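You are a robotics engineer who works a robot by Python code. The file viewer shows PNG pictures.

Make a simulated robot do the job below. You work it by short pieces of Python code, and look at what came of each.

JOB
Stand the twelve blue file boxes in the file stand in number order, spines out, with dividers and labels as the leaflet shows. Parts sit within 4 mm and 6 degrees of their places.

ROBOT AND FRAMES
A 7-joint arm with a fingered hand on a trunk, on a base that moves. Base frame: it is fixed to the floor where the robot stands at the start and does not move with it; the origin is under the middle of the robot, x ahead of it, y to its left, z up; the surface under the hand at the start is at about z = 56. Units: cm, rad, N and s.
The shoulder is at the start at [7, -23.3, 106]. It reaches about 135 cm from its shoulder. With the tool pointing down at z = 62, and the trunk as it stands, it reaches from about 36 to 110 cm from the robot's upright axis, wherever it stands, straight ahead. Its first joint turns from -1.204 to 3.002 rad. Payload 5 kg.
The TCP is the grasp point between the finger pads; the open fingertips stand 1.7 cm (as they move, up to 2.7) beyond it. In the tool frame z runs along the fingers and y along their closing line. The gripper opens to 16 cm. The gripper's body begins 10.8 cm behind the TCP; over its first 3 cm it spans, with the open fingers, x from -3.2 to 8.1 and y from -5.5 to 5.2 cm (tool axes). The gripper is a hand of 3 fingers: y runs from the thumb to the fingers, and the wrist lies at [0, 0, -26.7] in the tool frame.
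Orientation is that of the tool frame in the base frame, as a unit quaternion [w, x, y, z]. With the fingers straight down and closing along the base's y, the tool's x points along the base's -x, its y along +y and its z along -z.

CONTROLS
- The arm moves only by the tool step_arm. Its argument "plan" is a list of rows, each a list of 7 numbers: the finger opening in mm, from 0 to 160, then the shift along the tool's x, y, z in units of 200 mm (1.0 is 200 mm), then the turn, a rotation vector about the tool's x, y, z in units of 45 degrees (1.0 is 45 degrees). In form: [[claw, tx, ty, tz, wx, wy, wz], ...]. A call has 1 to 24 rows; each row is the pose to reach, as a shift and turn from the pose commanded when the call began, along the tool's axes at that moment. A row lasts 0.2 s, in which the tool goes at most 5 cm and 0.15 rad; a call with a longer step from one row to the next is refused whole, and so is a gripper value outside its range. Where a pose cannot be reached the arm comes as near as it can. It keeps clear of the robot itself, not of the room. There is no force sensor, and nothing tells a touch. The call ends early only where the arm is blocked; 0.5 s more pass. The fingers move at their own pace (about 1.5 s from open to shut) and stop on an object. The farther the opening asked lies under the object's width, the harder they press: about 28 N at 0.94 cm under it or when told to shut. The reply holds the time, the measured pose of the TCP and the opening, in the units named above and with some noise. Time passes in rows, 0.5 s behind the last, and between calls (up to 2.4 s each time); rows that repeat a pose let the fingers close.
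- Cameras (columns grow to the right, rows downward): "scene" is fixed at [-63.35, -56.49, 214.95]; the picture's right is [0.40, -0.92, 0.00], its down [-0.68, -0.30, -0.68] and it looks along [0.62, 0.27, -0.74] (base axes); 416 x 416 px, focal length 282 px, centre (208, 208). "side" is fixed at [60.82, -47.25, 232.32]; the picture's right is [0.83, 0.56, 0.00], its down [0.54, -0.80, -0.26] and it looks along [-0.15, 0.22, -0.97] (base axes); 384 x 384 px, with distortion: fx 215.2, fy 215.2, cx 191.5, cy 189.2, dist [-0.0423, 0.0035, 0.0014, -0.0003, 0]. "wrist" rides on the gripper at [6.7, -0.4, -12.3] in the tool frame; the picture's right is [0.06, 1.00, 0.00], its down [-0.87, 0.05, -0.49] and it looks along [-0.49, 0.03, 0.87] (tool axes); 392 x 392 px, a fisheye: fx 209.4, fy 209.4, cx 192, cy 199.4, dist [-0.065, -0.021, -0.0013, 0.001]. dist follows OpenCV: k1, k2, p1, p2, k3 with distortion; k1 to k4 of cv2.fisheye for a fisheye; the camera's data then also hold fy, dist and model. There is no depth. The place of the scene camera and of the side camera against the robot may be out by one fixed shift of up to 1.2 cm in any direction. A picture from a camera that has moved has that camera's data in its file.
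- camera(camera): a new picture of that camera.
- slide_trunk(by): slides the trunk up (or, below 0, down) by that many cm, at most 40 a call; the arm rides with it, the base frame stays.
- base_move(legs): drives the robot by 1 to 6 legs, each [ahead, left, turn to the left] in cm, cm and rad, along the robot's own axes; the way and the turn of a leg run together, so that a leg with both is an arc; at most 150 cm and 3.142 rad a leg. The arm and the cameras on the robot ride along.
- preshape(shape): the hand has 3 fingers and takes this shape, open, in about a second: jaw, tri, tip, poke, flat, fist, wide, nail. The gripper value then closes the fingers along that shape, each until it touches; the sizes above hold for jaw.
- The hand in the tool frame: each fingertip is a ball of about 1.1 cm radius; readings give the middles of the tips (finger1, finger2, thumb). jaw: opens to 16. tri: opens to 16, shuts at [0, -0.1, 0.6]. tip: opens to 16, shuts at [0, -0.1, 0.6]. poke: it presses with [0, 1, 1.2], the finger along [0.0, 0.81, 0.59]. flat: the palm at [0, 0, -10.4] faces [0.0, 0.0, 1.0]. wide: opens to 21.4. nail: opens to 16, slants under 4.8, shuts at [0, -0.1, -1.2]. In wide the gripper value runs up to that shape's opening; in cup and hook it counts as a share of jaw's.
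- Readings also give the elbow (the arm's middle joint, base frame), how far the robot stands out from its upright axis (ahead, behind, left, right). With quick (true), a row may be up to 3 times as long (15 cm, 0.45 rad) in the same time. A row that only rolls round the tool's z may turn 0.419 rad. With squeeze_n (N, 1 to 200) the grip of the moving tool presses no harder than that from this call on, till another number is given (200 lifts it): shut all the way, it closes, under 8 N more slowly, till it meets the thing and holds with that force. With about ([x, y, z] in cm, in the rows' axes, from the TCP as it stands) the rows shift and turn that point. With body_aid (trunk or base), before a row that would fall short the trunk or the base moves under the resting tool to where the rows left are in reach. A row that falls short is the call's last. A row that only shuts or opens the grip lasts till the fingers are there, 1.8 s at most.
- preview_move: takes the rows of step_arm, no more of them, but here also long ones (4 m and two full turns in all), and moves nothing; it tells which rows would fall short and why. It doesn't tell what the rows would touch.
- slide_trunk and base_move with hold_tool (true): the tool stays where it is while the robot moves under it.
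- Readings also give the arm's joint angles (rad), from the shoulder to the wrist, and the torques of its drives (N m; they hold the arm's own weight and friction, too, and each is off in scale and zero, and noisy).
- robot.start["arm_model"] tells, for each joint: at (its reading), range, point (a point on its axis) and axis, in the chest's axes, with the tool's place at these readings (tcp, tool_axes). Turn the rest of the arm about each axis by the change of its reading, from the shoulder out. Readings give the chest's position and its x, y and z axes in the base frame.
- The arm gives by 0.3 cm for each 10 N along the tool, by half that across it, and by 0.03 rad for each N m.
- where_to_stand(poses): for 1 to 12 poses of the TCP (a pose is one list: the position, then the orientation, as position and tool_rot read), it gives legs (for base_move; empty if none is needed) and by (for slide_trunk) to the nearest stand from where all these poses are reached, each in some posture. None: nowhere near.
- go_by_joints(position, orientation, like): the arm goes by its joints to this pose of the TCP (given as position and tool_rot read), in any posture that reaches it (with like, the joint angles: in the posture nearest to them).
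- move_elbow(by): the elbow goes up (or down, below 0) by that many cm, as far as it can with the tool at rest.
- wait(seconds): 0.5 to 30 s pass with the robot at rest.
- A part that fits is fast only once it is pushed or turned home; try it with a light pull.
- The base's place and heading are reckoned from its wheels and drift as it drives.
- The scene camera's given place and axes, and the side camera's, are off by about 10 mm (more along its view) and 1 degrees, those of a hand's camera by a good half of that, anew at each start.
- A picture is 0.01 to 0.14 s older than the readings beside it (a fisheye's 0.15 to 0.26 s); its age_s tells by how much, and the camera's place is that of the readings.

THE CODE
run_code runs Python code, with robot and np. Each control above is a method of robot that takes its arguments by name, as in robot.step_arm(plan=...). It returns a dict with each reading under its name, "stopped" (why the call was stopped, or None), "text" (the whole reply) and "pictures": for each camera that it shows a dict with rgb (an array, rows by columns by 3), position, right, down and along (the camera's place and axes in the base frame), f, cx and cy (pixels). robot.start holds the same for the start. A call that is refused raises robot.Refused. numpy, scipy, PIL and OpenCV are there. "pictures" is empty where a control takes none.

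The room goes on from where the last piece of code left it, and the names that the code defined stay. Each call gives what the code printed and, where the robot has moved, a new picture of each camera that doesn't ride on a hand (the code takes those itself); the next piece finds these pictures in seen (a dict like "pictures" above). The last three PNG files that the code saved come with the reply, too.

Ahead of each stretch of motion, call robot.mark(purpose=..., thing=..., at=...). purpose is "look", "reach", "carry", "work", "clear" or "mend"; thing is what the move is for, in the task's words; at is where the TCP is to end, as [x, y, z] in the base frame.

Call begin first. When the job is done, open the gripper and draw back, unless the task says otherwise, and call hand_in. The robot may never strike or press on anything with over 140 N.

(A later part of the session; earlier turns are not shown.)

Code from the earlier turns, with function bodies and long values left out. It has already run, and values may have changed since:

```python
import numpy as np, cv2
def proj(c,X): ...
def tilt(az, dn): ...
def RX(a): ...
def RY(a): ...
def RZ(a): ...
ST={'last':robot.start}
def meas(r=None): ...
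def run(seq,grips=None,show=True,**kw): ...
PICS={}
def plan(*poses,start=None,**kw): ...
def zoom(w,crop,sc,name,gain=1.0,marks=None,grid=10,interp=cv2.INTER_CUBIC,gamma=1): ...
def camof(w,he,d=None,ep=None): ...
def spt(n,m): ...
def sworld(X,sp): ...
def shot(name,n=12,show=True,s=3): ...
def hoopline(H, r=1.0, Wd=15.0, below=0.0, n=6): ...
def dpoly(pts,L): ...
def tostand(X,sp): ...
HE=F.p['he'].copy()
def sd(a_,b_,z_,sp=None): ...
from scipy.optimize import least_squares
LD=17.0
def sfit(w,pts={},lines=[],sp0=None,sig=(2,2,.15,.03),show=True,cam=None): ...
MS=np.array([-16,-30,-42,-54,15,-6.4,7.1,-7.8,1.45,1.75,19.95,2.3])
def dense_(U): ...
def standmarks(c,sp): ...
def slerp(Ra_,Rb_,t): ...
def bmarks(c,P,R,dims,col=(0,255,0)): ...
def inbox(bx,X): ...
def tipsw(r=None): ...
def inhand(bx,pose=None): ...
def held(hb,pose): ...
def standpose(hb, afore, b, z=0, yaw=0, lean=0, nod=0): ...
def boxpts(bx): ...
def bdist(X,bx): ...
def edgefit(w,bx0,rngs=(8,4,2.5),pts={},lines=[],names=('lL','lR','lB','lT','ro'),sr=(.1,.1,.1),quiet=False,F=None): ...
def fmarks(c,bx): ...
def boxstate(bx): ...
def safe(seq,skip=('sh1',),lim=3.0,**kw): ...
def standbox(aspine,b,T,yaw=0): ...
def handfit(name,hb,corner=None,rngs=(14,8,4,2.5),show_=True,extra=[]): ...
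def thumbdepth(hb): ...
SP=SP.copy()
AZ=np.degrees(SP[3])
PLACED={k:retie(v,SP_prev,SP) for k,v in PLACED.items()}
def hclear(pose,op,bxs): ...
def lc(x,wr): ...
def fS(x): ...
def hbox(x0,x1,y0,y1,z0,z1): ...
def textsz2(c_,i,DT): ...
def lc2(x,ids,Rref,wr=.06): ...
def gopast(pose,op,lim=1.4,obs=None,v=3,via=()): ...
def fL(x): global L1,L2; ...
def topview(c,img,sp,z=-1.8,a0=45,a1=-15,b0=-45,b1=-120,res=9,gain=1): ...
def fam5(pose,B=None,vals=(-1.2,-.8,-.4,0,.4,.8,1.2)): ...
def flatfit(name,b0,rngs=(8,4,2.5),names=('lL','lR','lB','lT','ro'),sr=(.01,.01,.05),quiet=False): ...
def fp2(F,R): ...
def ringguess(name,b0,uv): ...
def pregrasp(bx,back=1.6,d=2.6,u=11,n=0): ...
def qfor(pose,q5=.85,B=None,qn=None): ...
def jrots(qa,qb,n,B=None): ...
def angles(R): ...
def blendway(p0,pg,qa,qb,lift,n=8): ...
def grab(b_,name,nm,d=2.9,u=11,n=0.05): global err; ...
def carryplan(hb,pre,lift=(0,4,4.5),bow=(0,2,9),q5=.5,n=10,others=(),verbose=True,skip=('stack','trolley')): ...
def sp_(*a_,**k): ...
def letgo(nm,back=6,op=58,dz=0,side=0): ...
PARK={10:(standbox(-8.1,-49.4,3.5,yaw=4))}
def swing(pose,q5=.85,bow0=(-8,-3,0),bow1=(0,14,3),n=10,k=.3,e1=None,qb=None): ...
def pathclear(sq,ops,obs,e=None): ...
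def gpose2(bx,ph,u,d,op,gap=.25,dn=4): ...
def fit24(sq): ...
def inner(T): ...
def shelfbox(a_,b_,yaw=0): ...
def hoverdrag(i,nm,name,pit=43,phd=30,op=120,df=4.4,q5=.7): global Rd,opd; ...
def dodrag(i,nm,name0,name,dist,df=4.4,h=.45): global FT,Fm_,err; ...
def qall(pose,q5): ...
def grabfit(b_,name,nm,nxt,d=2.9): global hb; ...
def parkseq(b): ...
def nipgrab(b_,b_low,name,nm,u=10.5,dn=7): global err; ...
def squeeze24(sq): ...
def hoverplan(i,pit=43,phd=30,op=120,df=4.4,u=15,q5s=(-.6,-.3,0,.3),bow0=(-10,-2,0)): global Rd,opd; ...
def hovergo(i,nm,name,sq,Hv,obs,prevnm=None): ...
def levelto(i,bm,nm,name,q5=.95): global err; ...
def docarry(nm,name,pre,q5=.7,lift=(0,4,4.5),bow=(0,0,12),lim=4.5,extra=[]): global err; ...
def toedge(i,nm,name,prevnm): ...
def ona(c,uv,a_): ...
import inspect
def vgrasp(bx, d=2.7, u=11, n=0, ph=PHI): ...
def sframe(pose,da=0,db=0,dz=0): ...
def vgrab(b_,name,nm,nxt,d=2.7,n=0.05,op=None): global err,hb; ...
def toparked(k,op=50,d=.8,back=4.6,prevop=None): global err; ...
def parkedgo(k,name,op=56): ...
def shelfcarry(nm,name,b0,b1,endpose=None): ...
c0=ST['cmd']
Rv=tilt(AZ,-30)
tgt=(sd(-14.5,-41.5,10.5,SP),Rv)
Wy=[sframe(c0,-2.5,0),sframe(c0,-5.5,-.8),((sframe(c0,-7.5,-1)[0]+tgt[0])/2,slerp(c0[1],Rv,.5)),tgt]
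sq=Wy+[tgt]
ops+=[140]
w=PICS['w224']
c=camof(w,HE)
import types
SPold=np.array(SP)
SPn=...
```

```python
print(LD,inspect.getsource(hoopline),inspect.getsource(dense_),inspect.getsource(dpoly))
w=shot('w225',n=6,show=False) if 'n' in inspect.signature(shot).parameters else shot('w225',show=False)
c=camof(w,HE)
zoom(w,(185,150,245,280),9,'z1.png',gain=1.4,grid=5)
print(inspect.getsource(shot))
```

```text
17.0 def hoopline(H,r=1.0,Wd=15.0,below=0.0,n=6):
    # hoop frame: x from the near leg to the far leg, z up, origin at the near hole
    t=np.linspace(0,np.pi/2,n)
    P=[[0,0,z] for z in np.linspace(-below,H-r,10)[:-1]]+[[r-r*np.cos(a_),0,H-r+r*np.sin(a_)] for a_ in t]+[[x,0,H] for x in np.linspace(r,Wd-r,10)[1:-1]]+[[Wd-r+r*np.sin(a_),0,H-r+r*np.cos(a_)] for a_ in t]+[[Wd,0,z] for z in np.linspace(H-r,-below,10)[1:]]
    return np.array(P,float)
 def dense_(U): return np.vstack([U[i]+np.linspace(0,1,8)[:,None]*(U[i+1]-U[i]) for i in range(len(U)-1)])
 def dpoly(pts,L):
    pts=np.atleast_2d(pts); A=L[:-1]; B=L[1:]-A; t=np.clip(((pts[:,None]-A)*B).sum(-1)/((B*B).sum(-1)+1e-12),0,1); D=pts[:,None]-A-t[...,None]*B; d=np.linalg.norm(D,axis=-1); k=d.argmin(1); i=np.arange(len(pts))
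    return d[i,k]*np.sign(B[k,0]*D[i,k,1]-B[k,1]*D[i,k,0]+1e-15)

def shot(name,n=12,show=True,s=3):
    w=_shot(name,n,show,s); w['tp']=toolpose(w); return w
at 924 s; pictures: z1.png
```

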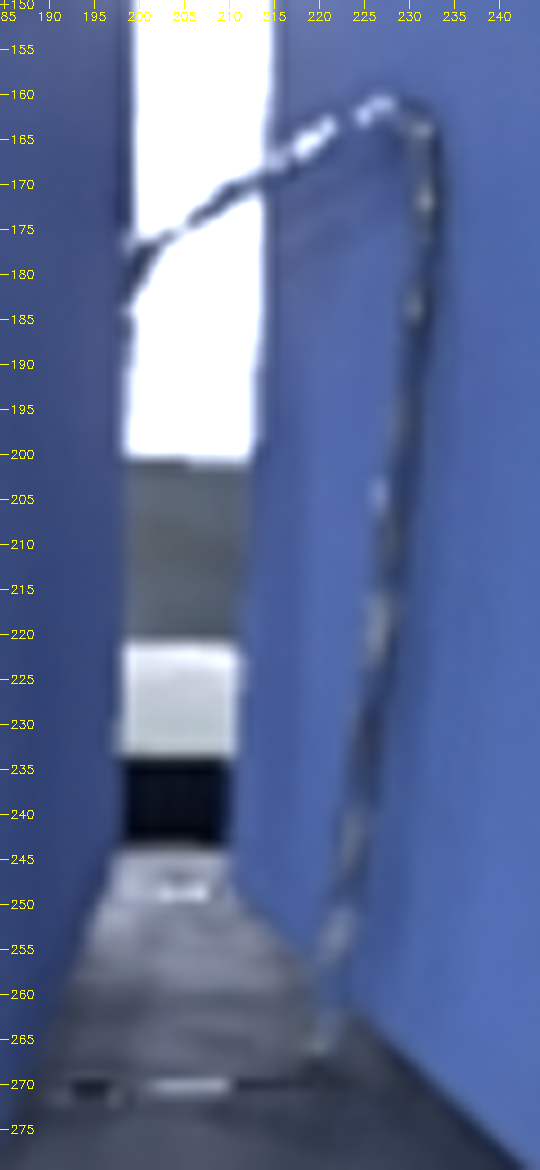

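```python
SP=list(SPn); AZ=np.degrees(SP[3])
wp=np.array([(220.5,262),(222,252),(223.7,242),(225.3,230),(226.8,219),(228.4,205),(229.8,194),(231,183),(232,172),(231.2,164),(227.5,161.2),(221,163.8),(215,167.8),(209.5,171),(204,175.3),(200.3,179),(199,183.5)])
U0_=hoopline(LD,2,15,0)
def Ud(x): return sworld(U0_@(RZ(x[5])@RX(x[3])@RY(x[4])).T+x[:3],SP)
for zb in (None,0,-.7,-1.2):
    def f(x):
        U=Ud(x); P=proj(c,dense_(U)); out=[dpoly(wp,P)/.6,(P[0]-[220,267.3])/.8,[(x[2]-0.0)/.1]]
        if zb is not None: out.append([(tostand(U[-1],SP)[0][2]-zb)/.05])
        return np.concatenate(out)
    o=least_squares(f,[.7,-45.9,0,.05,.05,.25]); U=tostand(Ud(o.x),SP); print(zb,o.cost.round(1),np.degrees(o.x[3:]).round(1),'front foot',U[0].round(1),'front top',U[14].round(1),'back top',U[23].round(1),'back foot',U[-1].round(1))
    if zb is None: xd=o.x
b8=edgefit(w,standbox(-7.5,-37.5,3.5,-9),rngs=(14,8,4,2.5),names=('lL','lR','lT','lB','ro'),sr=(.05,.03,.01)); boxstate(b8)
b7=edgefit(w,standbox(-4.2,-32.1,3.5),rngs=(8,4,2.5),names=('lL','lR','lT','lB','ro'),sr=(.01,.02,.004)); boxstate(b7)
b10=edgefit(w,standbox(-8.1,-49.4,3.5,4),rngs=(10,6,4,2.5),names=('lL','lR','lT','lB','ro'),sr=(.01,.02,.004)); boxstate(b10)
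zoom(w,(90,30,310,310),4.2,'z1.png',marks=[(proj(c,Ud(xd)),(0,255,0),1)]+bmarks(c,*b8,col=(255,255,0))+bmarks(c,*b10,col=(255,255,0))+fmarks(c,b7)+fmarks(c,b8),gain=1.4,grid=20)
```

```text
None 7.6 [ 6.3  4.7 13.5] front foot [  0.7 -45.9   0.2] front top [  4.4 -46.9  16.9] back top [ 15.  -44.2  16. ] back foot [ 15.2 -42.3  -1. ]
0 23.7 [ 4.6  0.2 13.1] front foot [  2.4 -46.2  -0. ] front top [  4.7 -47.1  16.9] back top [ 15.4 -44.6  16.9] back foot [ 17.  -42.8  -0.1]
-0.7 8.8 [ 5.8  3.2 13.2] front foot [  1.2 -46.    0.1] front top [  4.5 -47.   16.9] back top [ 15.2 -44.4  16.3] back foot [ 15.8 -42.5  -0.7]
-1.2 8.3 [ 6.6  5.4 13.7] front foot [  0.4 -45.8   0.2] front top [  4.4 -46.8  16.9] back top [ 15.  -44.1  15.8] back foot [ 14.9 -42.1  -1.2]
d(u,v,n) [ 0.14 -0.3   0.09] rot(u,v,n) [ 0.68  1.71 -0.94] sd deg [1.84 0.11 0.35] {'lL': (20, -0.2), 'lR': (20, -0.1), 'lB': (8, 0.1), 'lT': (8, 0.1), 'ro': (23, 0.4)}
centre [  4.78 -39.21  15.94] fore-bottom [ 16.32 -41.38  -0.25] spine-bottom [ -7.43 -37.91   0.15] yaw -8.3 lean -1.6 nod 1.2
d(u,v,n) [ 0.11 -0.07  0.52] rot(u,v,n) [ 0.16  1.59 -0.67] sd deg [0.59 0.19 0.58] {'lL': (20, -0.0), 'lR': (20, 0.0), 'lB': (8, -0.0), 'lT': (8, -0.1), 'ro': (18, 0.7)}
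centre [  7.94 -32.42  15.96] fore-bottom [ 19.75 -32.83  -0.17] spine-bottom [ -4.25 -32.89   0.11] yaw 0.1 lean -1.6 nod 0.7
d(u,v,n) [ 0.14 -0.31  1.16] rot(u,v,n) [ 5.05  0.02 -0.11] sd deg [1.09 0.22 0.25] {'lL': (20, -0.2), 'lR': (20, -0.2), 'lB': (8, -0.1), 'lT': (8, 0.0), 'ro': (8, 0.8)}
centre [  4.15 -48.64  16.12] fore-bottom [ 15.97 -46.76   0.09] spine-bottom [ -7.73 -50.54   0.14] yaw 9.1 lean -0.0 nod 0.1
at 924 s; pictures: z1.png
```

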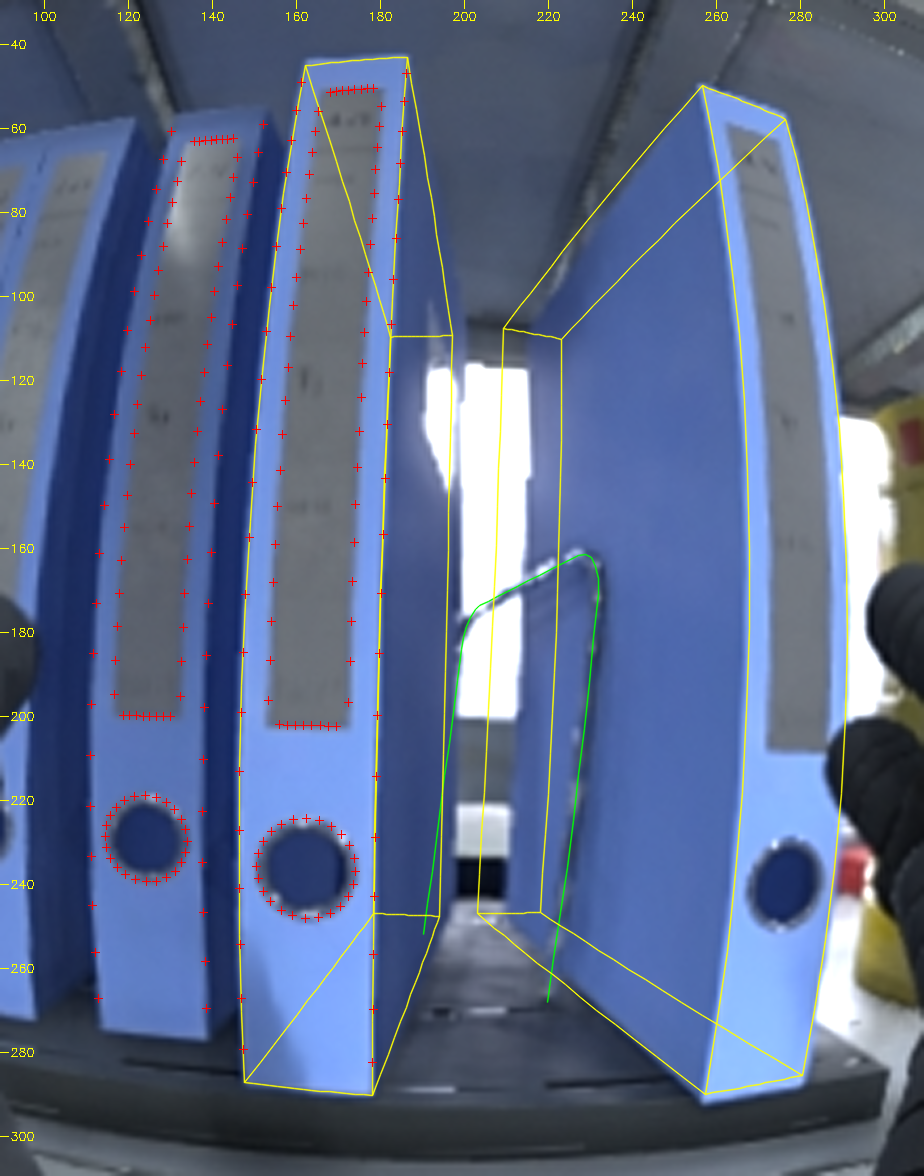

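```python
PLACED[7]=b7; PARK[10]=standbox(-7.73,-50.54,3.5,6.3)
g8=vgrasp(standbox(-7.43,-37.91,3.5,-3),d=1.85); pg=sframe(g8,-2.2,.12)
err=meas()[0]-ST['cmd'][0]; obs=[b8,PLACED[7],PARK[10]]
print(tostand(g8[0],SP),[hclear(g8,op,[b_]) for op in (52,) for b_ in obs])
Wy=[((meas()[0]+pg[0])/2+RZ(SP[3])@[-1.2,.6,0],slerp(meas()[1],pg[1],.6)),pg]
sq=[(p_-err,R_) for p_,R_ in Wy]; sq=[(ST['cmd'][0]*.7+sq[0][0]*.3,slerp(ST['cmd'][1],sq[0][1],.3)),(ST['cmd'][0]*.35+sq[0][0]*.65,slerp(ST['cmd'][1],sq[0][1],.65)),sq[0],((sq[0][0]+sq[1][0])/2,slerp(sq[0][1],sq[1][1],.5)),sq[1]]
ops=[115,90,68,54,54]; safe(sq); pathclear(sq,ops,obs,err); pathclear(sq,[130,110,90,70,60],obs,err)
robot.mark(purpose='mend',thing='file box A-08 (take it out again to free the divider)',at=[float(x) for x in g8[0]])
r=run(sq,ops); w=shot('w226',show=False); c=camof(w,HE)
b8=edgefit(w,b8,rngs=(10,6,4,2.5),names=('lL','lR','lT','lB','ro'),sr=(.01,.03,.01)); boxstate(b8)
b7=edgefit(w,b7,rngs=(8,4,2.5),names=('lL','lR','lT','ro'),sr=(.01,.02,.004)); boxstate(b7); print(tostand(tipsw(),SP).round(2))
zoom(w,(0,0,392,392),3,'z1.png',marks=[(proj(c,Ud(xd)),(0,255,0),1)]+bmarks(c,*b8,col=(255,255,0))+fmarks(c,b7)+standmarks(c,SP),gain=1.4,grid=20)
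```

```text
[[ -6.03 -37.98  10.68]] [np.float64(0.8), np.float64(0.3), np.float64(3.9)]
{'ok': True, 'q': array([0.67, 0.42, 0.07, 1.03, 0.55, 0.31, 1.75]), 'm': 0.82, 'cl': (27.4, 'tape', 4)}
hand clear [5.2, 5.3, 4.9, 2.5, 1.0]
hand clear [5.1, 4.8, 5.1, 2.8, 1.2]
t 925.3 stop None pos [80.92, 24.59, 102.64] open 6.77 q [0.661, 0.412, 0.066, 1.066, 0.555, 0.293, 1.726] elbow [13.29, 2.51, 79.89] base [-48.7, 4.09, 0.815] chest [-48.02, 3.98, 117.94]
  err [-0.05 -0.15 -0.05] [ 0.09  0.08 -0.2 ]
d(u,v,n) [-0.02 -0.14  0.01] rot(u,v,n) [ 0.11 -0.17  0.5 ] sd deg [0.58 0.05 0.16] {'lL': (20, -0.2), 'lR': (20, -0.2), 'lB': (8, -0.1), 'lT': (8, 0.2), 'ro': (24, -0.1)}
centre [  4.86 -39.23  16.02] fore-bottom [ 16.55 -41.34  -0.07] spine-bottom [ -7.2  -37.92   0.12] yaw -8.2 lean -1.5 nod 0.7
d(u,v,n) [0.02 0.17 0.06] rot(u,v,n) [ 0.17  0.14 -0.7 ] sd deg [0.59 0.09 0.31] {'lL': (17, 0.0), 'lR': (20, 0.1), 'lT': (8, -0.1), 'ro': (24, 0.1)}
centre [  7.85 -32.43  15.84] fore-bottom [ 19.46 -32.86  -0.44] spine-bottom [ -4.53 -32.98   0.14] yaw 0.3 lean -1.7 nod 1.4
[[ -8.72 -42.07  12.34]
 [ -6.93 -42.02   9.78]
 [ -7.44 -33.06  10.94]]
at 925 s; pictures: scene, side, z1.png
```

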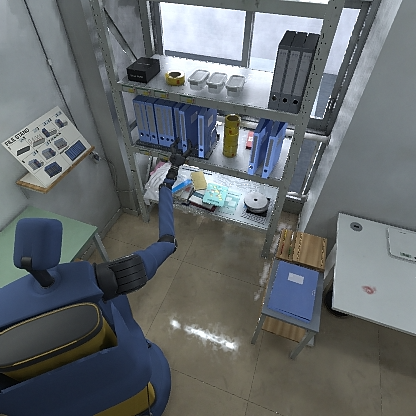

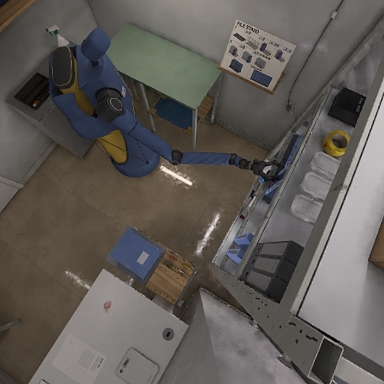

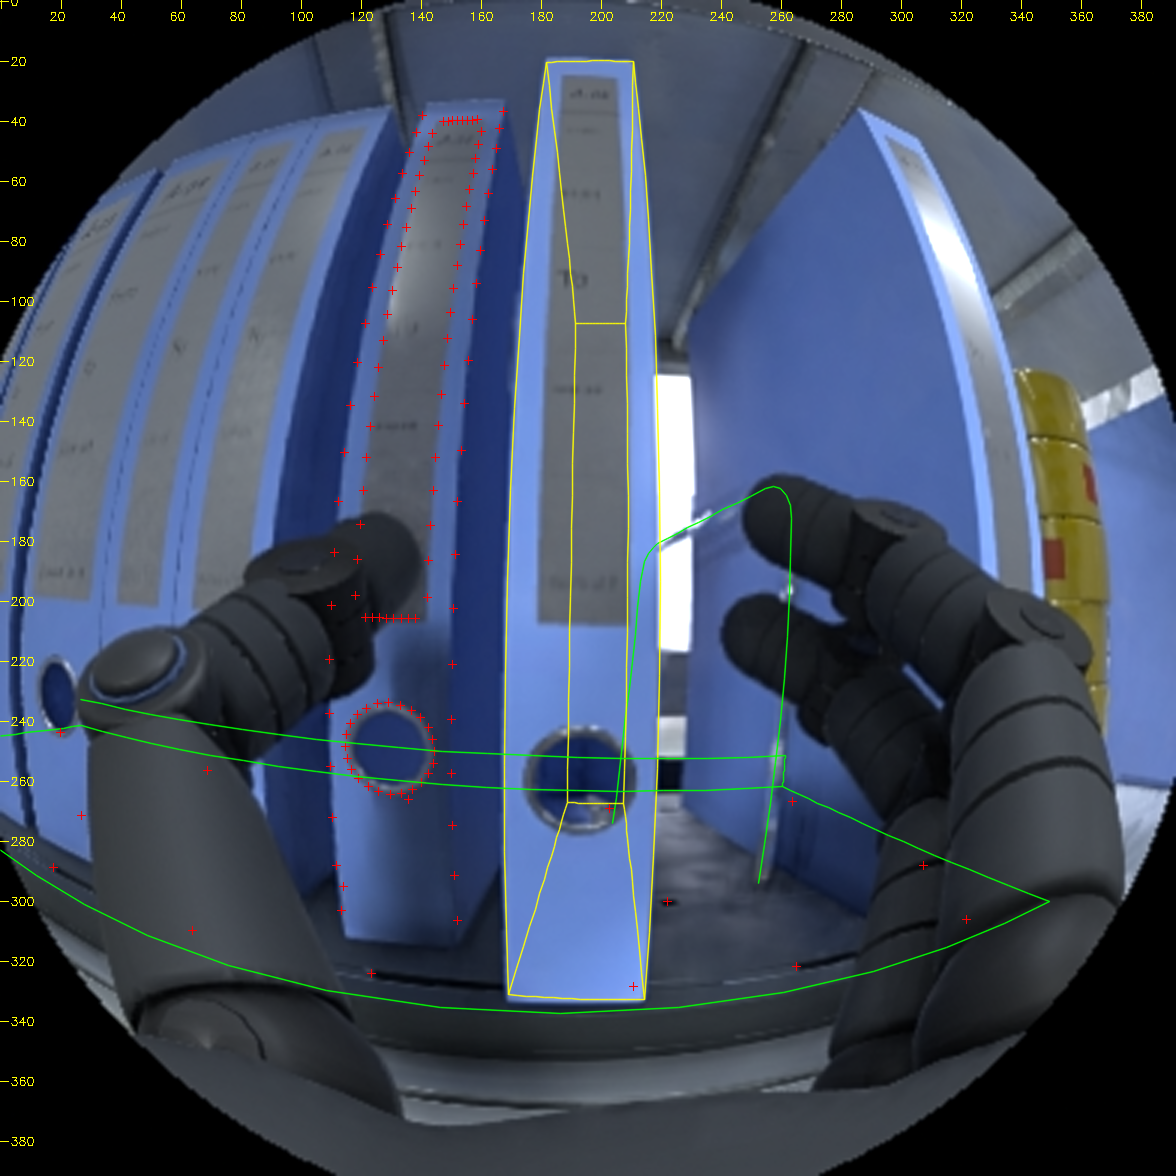

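```python
w=shot('w227',show=False); c=camof(w,HE)
zoom(w,(168,235,228,290),16,'z1.png',gain=2.4,grid=5,marks=[(proj(c,Ud(xd)[28:]),(0,255,0))])
print(ST['last']['opening'])
```

```text
6.77
at 925 s; pictures: z1.png
```

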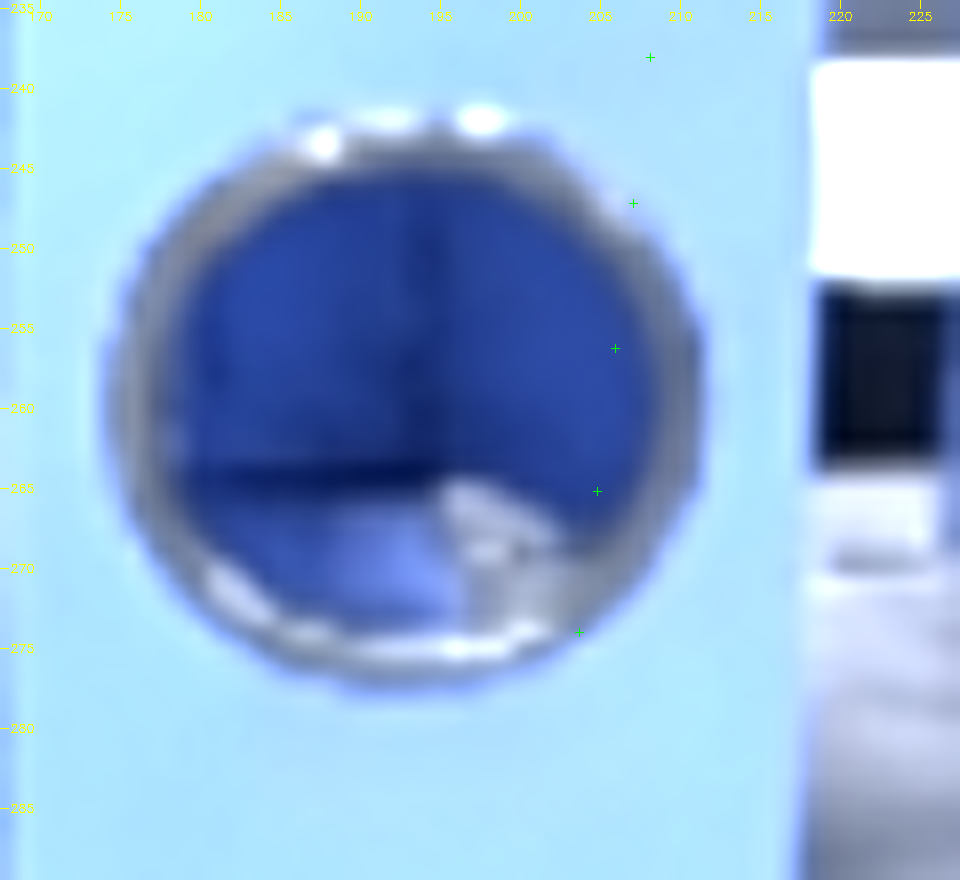

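```python
b8=edgefit(w,b8,rngs=(4,2.5),names=('lL','lR','lT','lB','ro'),sr=(.1,.03,.01),pts={inner(3.5):(194,265.8)}); boxstate(b8)
err=w['tp'][0]-ST['cmd'][0]; g8=vgrasp(b8,d=1.8,n=0); print(tostand(g8[0],SP),hclear(g8,50,[b7]),hclear(g8,33,[b7]))
sq=plan((g8[0]-err,g8[1]),v=1.1); safe(sq)
r=run(sq+[sq[-1]],[52]*len(sq)+[12]); w=shot('w228',show=False); hb=inhand(b8,w['tp']); bb,hb=handfit('w228',hb,rngs=(8,4,2.5)); print(thumbdepth(hb),inbox(bb,tipsw()).tolist())
```

```text
d(u,v,n) [-0.01 -0.04  0.01] rot(u,v,n) [4.86 0.01 0.17] sd deg [0.14 0.05 0.13] {'lL': (20, -0.2), 'lR': (20, -0.2), 'lB': (8, -0.2), 'lT': (8, 0.0), 'ro': (24, 0.0)}
centre [  4.98 -38.22  16.03] fore-bottom [ 16.82 -39.34  -0.05] spine-bottom [ -7.13 -37.94   0.12] yaw -3.3 lean -1.5 nod 0.5
[[ -5.69 -37.74  10.79]] -0.2 -0.1
{'ok': True, 'q': array([0.72, 0.44, 0.05, 0.94, 0.54, 0.33, 1.74]), 'm': 0.82, 'cl': (26.1, 'tape', 2)}
t 927.3 stop None pos [83.05, 25.06, 102.79] open 3.29 q [0.709, 0.422, 0.061, 0.984, 0.531, 0.328, 1.726] elbow [14.64, 3.36, 81.88] base [-48.69, 4.1, 0.815] chest [-48.16, 3.87, 118.05]
  err [-0.31 -0.03 -0.05] [ 0.49 -0.34  0.2 ]
d(u,v,n) [-0.    0.01 -0.18] rot(u,v,n) [ 0.04 -1.06  0.24] sd deg [0.29 0.04 0.13] {'lL': (20, -0.2), 'lR': (20, -0.2), 'lB': (8, -0.2), 'lT': (8, 0.1), 'ro': (24, -0.1)}
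centre [  4.95 -38.14  16.07] fore-bottom [ 16.87 -38.95   0.03] spine-bottom [ -7.09 -37.57   0.11] yaw -3.3 lean -0.4 nod 0.2
inner corner pred [193.1 270. ]
1.4544883745526285 [[12.3, 0.8, 0.9], [9.8, 2.5, 1.0], [10.9, 1.4, -4.3]]
at 927 s; pictures: scene, side, z1.png, z2.png
```

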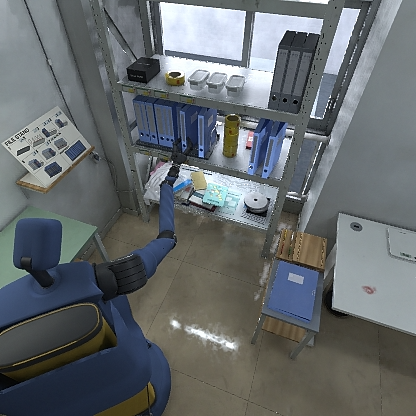

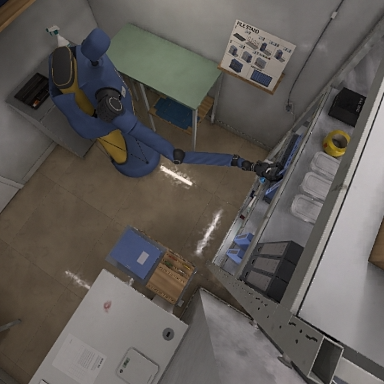

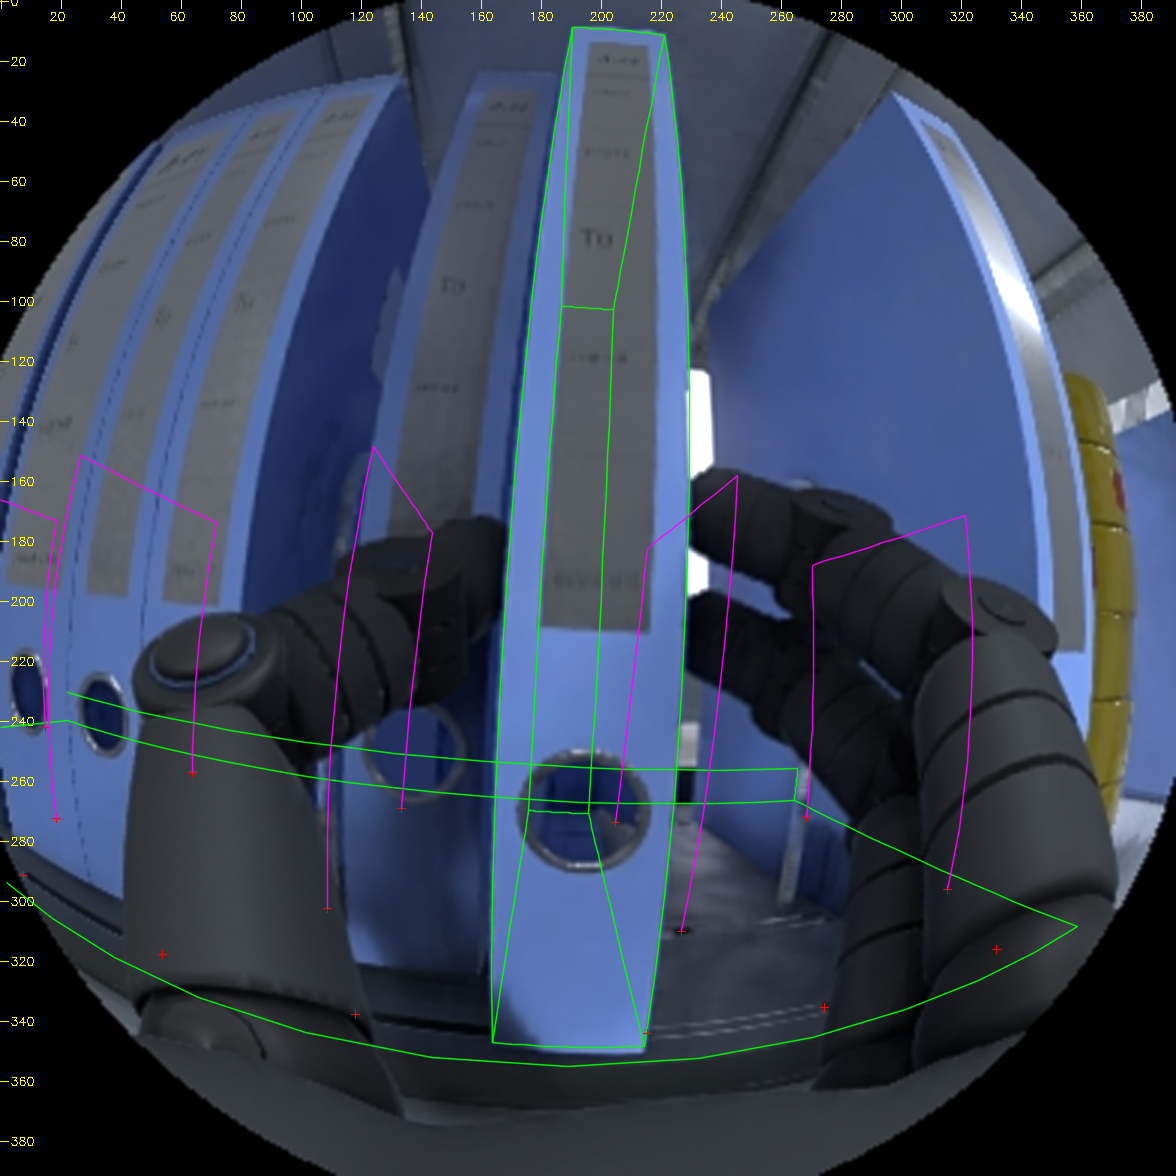

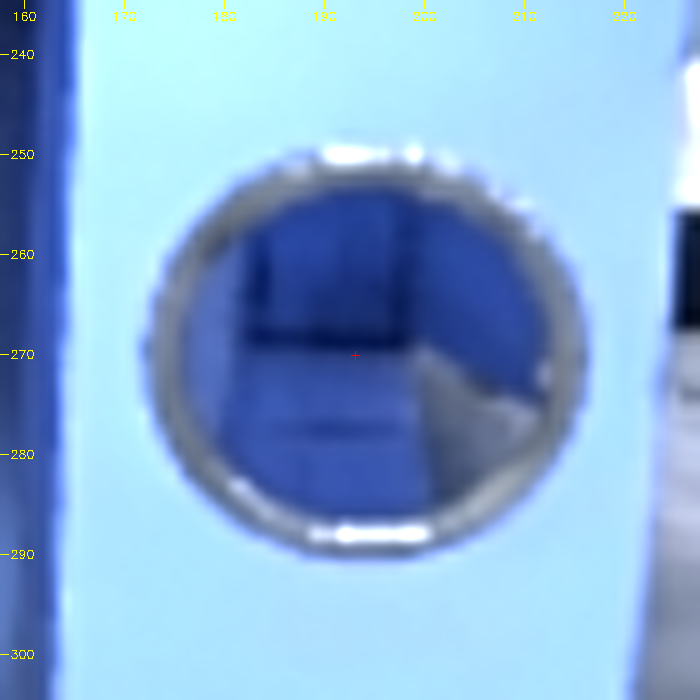

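```python
bb,hb=handfit('w228',hb,corner=(198.3,269.6),rngs=(4,2.5),show_=False)
c0=ST['cmd']; A=RZ(SP[3]); ax=RZ(np.radians(-4))@[-1,0,0]
sq=[sframe(c0,*(ax*s_+[0,0,z_])) for s_,z_ in ((.6,.05),(1.6,.1),(3,.12),(4.4,.1),(5.2,0))]; safe(sq)
r=run(sq,12); bb,hb2=handfit('w229',hb,rngs=(8,4,2.5)); print(thumbdepth(hb2),inbox(bb,tipsw()).tolist())
```

```text
d(u,v,n) [-0.   -0.02 -0.  ] rot(u,v,n) [-2.18 -0.    0.11] sd deg [0.13 0.05 0.12] {'lL': (20, -0.2), 'lR': (20, -0.2), 'lB': (8, -0.3), 'lT': (8, -0.0), 'ro': (24, -0.0)}
centre [  4.93 -38.59  16.09] fore-bottom [ 16.85 -39.86   0.09] spine-bottom [ -7.04 -37.57   0.1 ] yaw -5.5 lean -0.4 nod 0.1
{'ok': True, 'q': array([0.61, 0.42, 0.07, 1.14, 0.55, 0.25, 1.69]), 'm': 0.82, 'cl': (26.4, 'tape', 0)}
t 928.8 stop None pos [77.91, 24.88, 102.77] open 3.2 q [0.6, 0.422, 0.042, 1.178, 0.576, 0.222, 1.696] elbow [11.72, 0.38, 78.09] base [-48.69, 4.1, 0.815] chest [-48.11, 3.97, 117.99]
  err [-0.25 -0.06 -0.07] [-0.09  0.06  0.11]
d(u,v,n) [-0.03  0.04  0.06] rot(u,v,n) [0.03 0.25 0.23] sd deg [0.29 0.05 0.13] {'lL': (20, -0.1), 'lR': (20, -0.2), 'lB': (8, -0.2), 'lT': (8, 0.1), 'ro': (24, -0.0)}
centre [ -0.19 -38.27  16.05] fore-bottom [ 11.66 -39.76   0.01] spine-bottom [-12.23 -37.44   0.1 ] yaw -5.6 lean -1.2 nod 0.3
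inner corner pred [198.8 269.6]
1.442566982465923 [[12.3, 0.9, 0.8], [9.8, 2.5, 0.9], [10.9, 1.4, -4.3]]
at 929 s; pictures: scene, side, z1.png, z2.png
```

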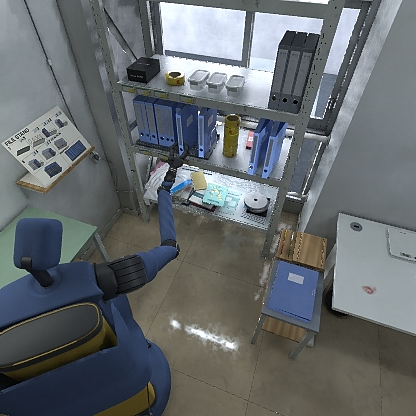

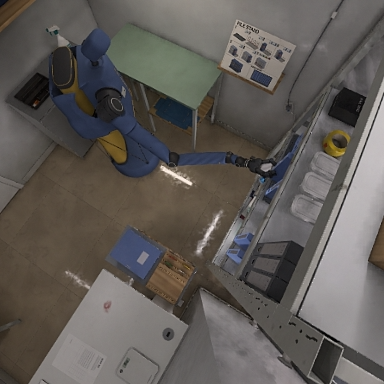

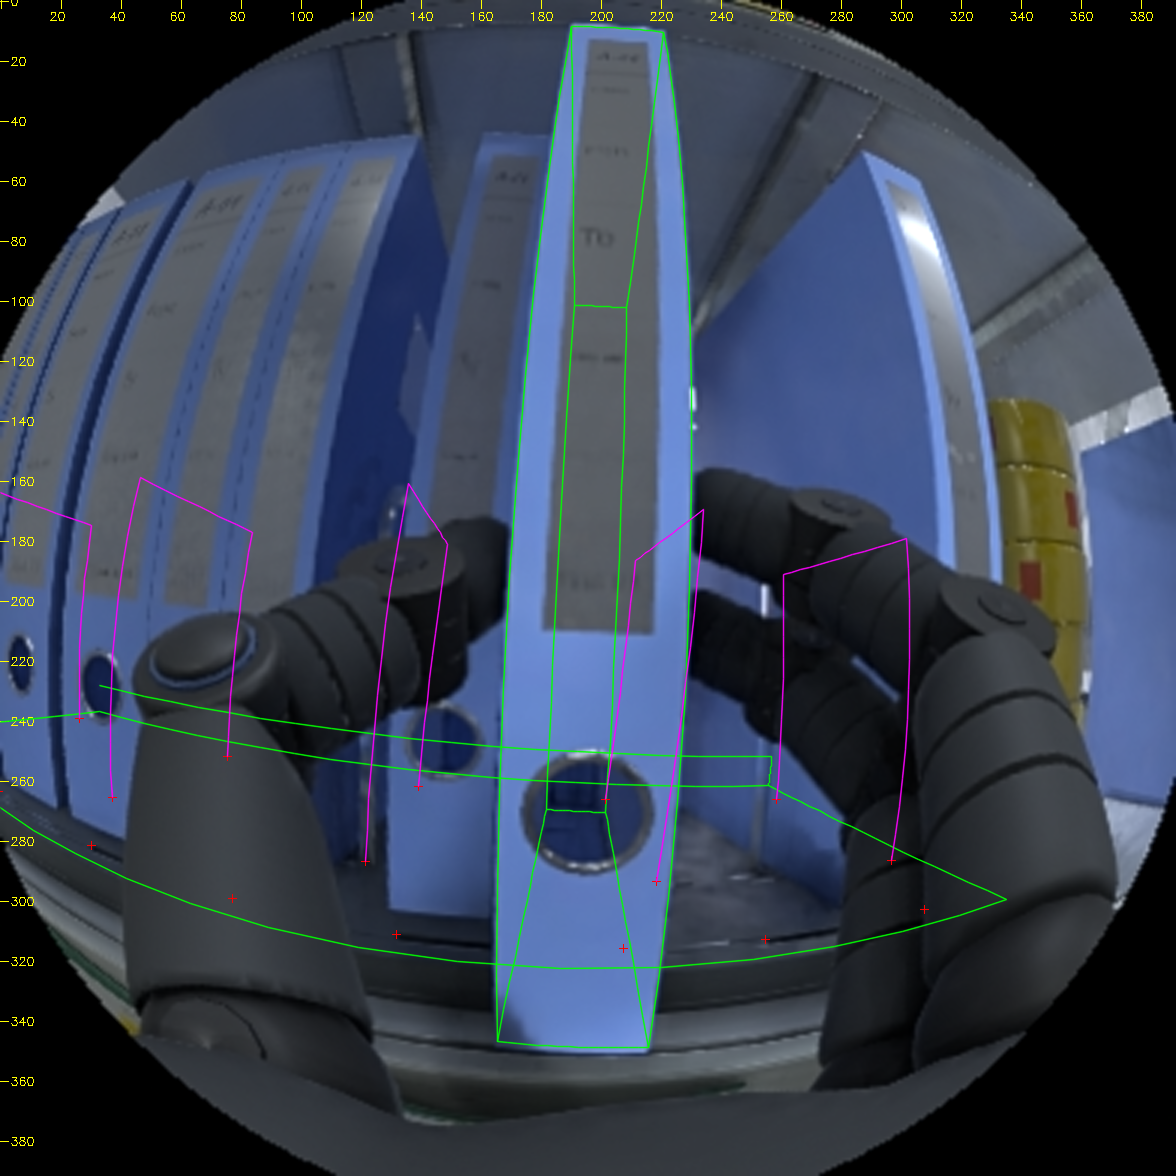

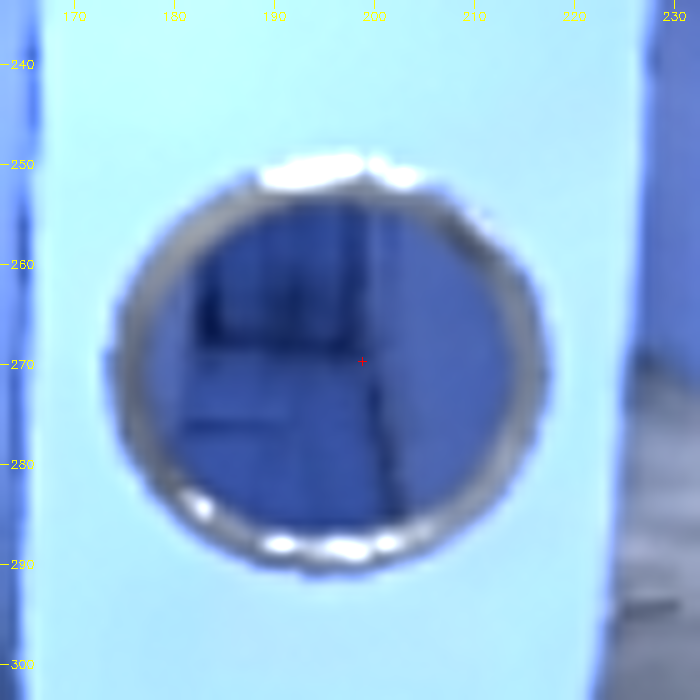

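```python
bb,hb=handfit('w229',hb2,corner=(199.0,269.2),rngs=(4,2.5),show_=False)
c0=ST['cmd']; ax=RZ(np.radians(-4))@[1,0,0]; t1=sframe(c0,*(ax*.7)); t2=sframe(c0,*(ax*1.35))
r=run([c0,t1,t2,t2],[45,45,45,12]); w=shot('w230',show=False); hb=inhand(bb,w['tp']); bb,hb=handfit('w230',hb,rngs=(8,4,2.5)); print(thumbdepth(hb),inbox(bb,tipsw()).tolist())
```

```text
d(u,v,n) [-0.   -0.02 -0.  ] rot(u,v,n) [-0.08  0.    0.09] sd deg [0.13 0.05 0.1 ] {'lL': (20, -0.1), 'lR': (20, -0.2), 'lB': (8, -0.2), 'lT': (8, 0.1), 'ro': (24, 0.0)}
centre [ -0.18 -38.29  16.07] fore-bottom [ 11.69 -39.79   0.04] spine-bottom [-12.2  -37.44   0.1 ] yaw -5.6 lean -1.2 nod 0.2
t 931.5 stop None pos [79.59, 24.79, 102.92] open 3.3 q [0.628, 0.426, 0.045, 1.127, 0.564, 0.246, 1.707] elbow [12.58, 0.75, 79.07] base [-48.69, 4.1, 0.815] chest [-48.12, 3.97, 117.99]
  err [ 0.08 -0.19  0.08] [0.01 0.31 0.05]
d(u,v,n) [ 0.02 -0.18 -0.01] rot(u,v,n) [ 0.04 -1.18 -0.22] sd deg [0.29 0.04 0.11] {'lL': (20, -0.1), 'lR': (20, -0.1), 'lB': (8, -0.2), 'lT': (8, 0.1), 'ro': (24, -0.1)}
centre [  0.   -38.41  16.04] fore-bottom [ 11.85 -39.58  -0.04] spine-bottom [-12.04 -37.24   0.11] yaw -5.6 lean 0.0 nod 0.4
inner corner pred [197.5 272.1]
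2.822359635554635 [[12.5, 2.4, 0.9], [10.1, 4.0, 0.9], [11.0, 2.9, -4.2]]
at 932 s; pictures: scene, side, z1.png, z2.png
```

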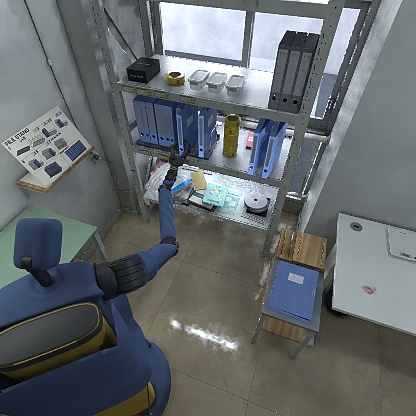

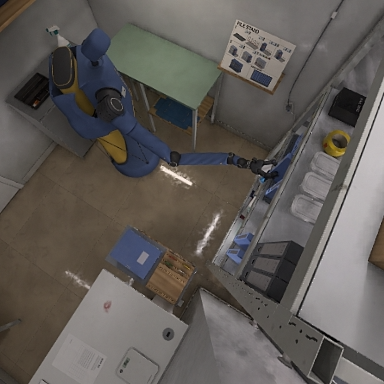

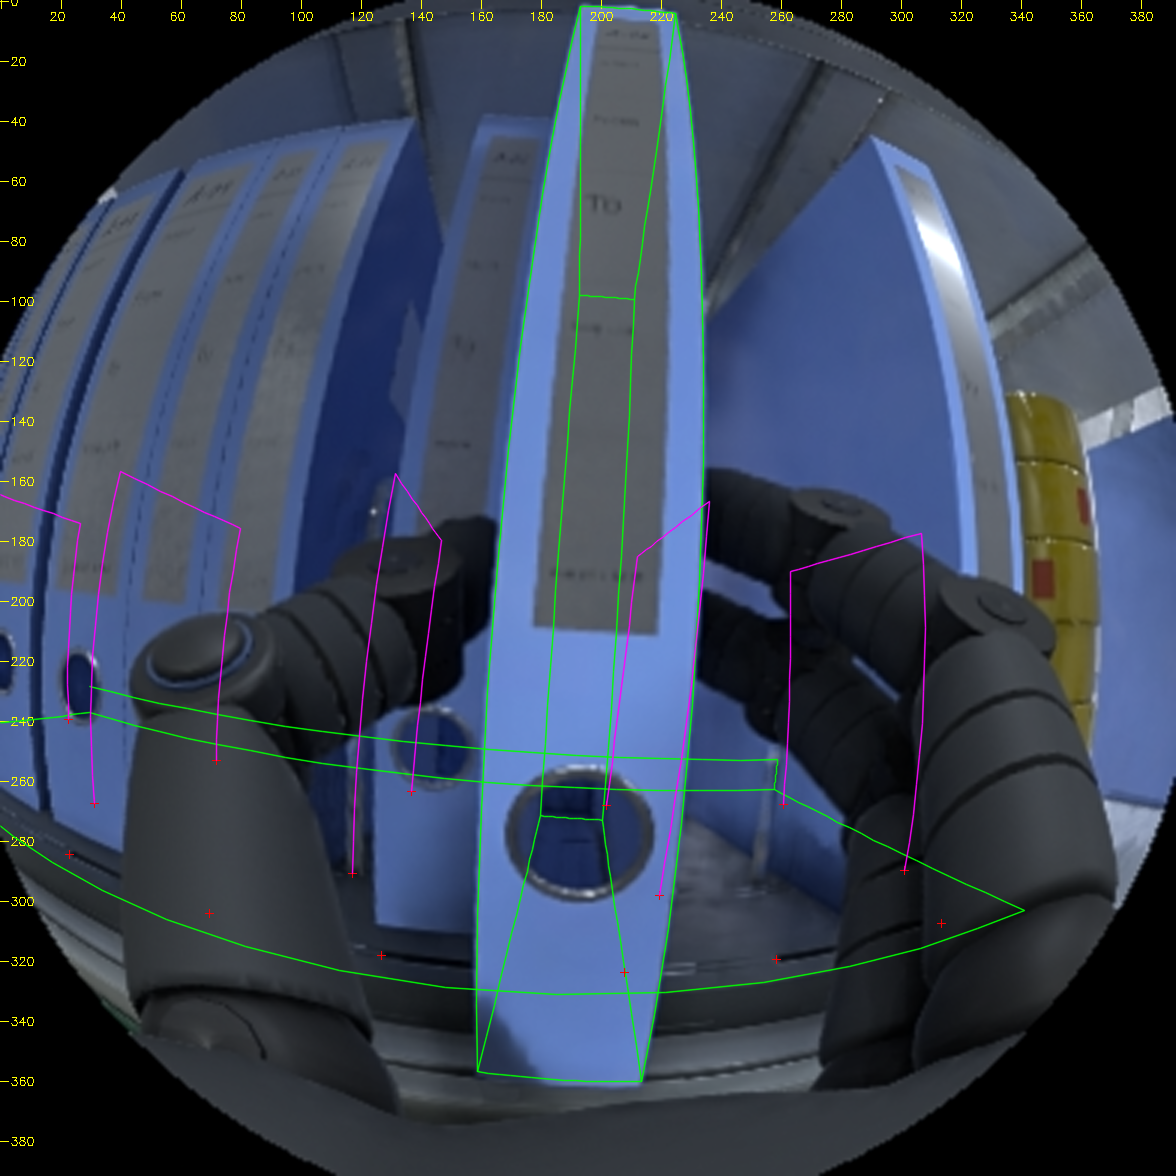

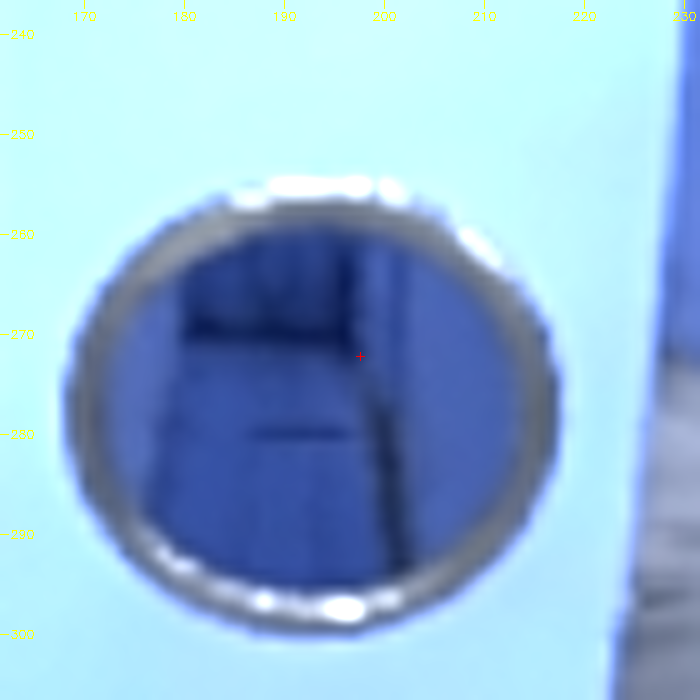

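```python
bb,hb=handfit('w230',hb,corner=(197.0,271.3),rngs=(4,2.5),show_=False); err=PICS['w230']['tp'][0]-ST['cmd'][0]
def oldf(fn,*a_,**k):
    global SP
    s_=SP; SP=SPold
    try: return fn(*a_,**k)
    finally: SP=s_
PLACED[7]=standbox(-4.25,-33.7,3.5,3)
W=[sp_(8,-39.1,1.0,yaw=-4.5,nod=-2),sp_(0,-38.7,2,yaw=-2.5,nod=-3.3),sp_(-8,-39.2,2.6,yaw=-1.4,nod=-3.5),sp_(-12.8,-44,2.8,yaw=-1.4,nod=-3.5),oldf(sp_,-12.8,-60,2.4,nod=-3.5),oldf(sp_,-11,-74,2,nod=-3.5),oldf(sp_,-5,-78.2,1.6,nod=-3.3)]
sq=fit24(plan(*W,v=3.7)); o=safe(sq); oth=list(PARK.values())+list(PLACED.values())
print(len(sq),[round(float(min(bdist(boxpts(held(hb,(p_+err,R_))),b_) for b_ in oth)),1) for p_,R_ in sq],[round(float(np.min(np.linalg.norm(boxpts(held(hb,(p_+err,R_)))[:,None]-dense_(Ud(xd))[None],axis=2))),1) for p_,R_ in sq])
robot.mark(purpose='mend',thing='file box A-08 (stand it aside on the shelf)',at=[float(x) for x in oldf(standpose,hb,13,-78,-2.1)[0]])
r=run(sq,12); bb,hb2=oldf(handfit,'w231',hb,extra=[PARK[11]]); print(thumbdepth(hb2))
```

```text
d(u,v,n) [-0.   -0.01  0.  ] rot(u,v,n) [0.24 0.   0.09] sd deg [0.13 0.04 0.11] {'lL': (20, -0.1), 'lR': (20, -0.1), 'lB': (8, -0.3), 'lT': (8, 0.0), 'ro': (24, -0.1)}
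centre [  0.01 -38.36  16.05] fore-bottom [ 11.89 -39.48   0.  ] spine-bottom [-12.01 -37.25   0.11] yaw -5.3 lean -0.0 nod 0.3
{'ok': True, 'q': array([-0.19,  0.67,  0.54,  1.66,  0.49,  0.18,  2.13]), 'm': 0.62, 'cl': (25.8, 'trolley', 17)}
19 [0.9, 1.0, 1.2, 1.4, 1.5, 3.8, 6.8, 5.9, 5.3, 5.6, 6.4, 8.1, 10.7, 13.7, 13.9, 10.4, 7.8, 6.6, 6.1] [4.4, 5.6, 5.6, 5.7, 7.4, 9.9, 12.1, 13.7, 14.0, 14.8, 16.4, 18.6, 21.1, 23.6, 26.3, 28.8, 29.9, 30.1, 30.2]
t 935.9 stop None pos [63.97, -16.19, 103.28] open 3.25 q [-0.192, 0.677, 0.531, 1.684, 0.506, 0.157, 2.121] elbow [-3.94, -36.03, 75.61] base [-48.7, 4.09, 0.815] chest [-48.21, 3.56, 118.1]
  err [0.14 0.   0.02] [0.06 0.23 0.01]
d(u,v,n) [0.18 0.07 0.11] rot(u,v,n) [ 0.06  1.14 -4.26] sd deg [0.3  0.06 0.12] {'lL': (20, -0.3), 'lR': (20, -0.3), 'lB': (8, -0.3), 'lT': (8, 0.2), 'ro': (24, -0.3)}
centre [-17.44 -78.04  16.08] fore-bottom [ -5.76 -78.33  -0.15] spine-bottom [-29.75 -78.35   0.32] yaw 0.1 lean -1.1 nod 1.1
inner corner pred [198.2 281.8]
2.8246623317181108
at 936 s; pictures: scene, side, z1.png, z2.png
```

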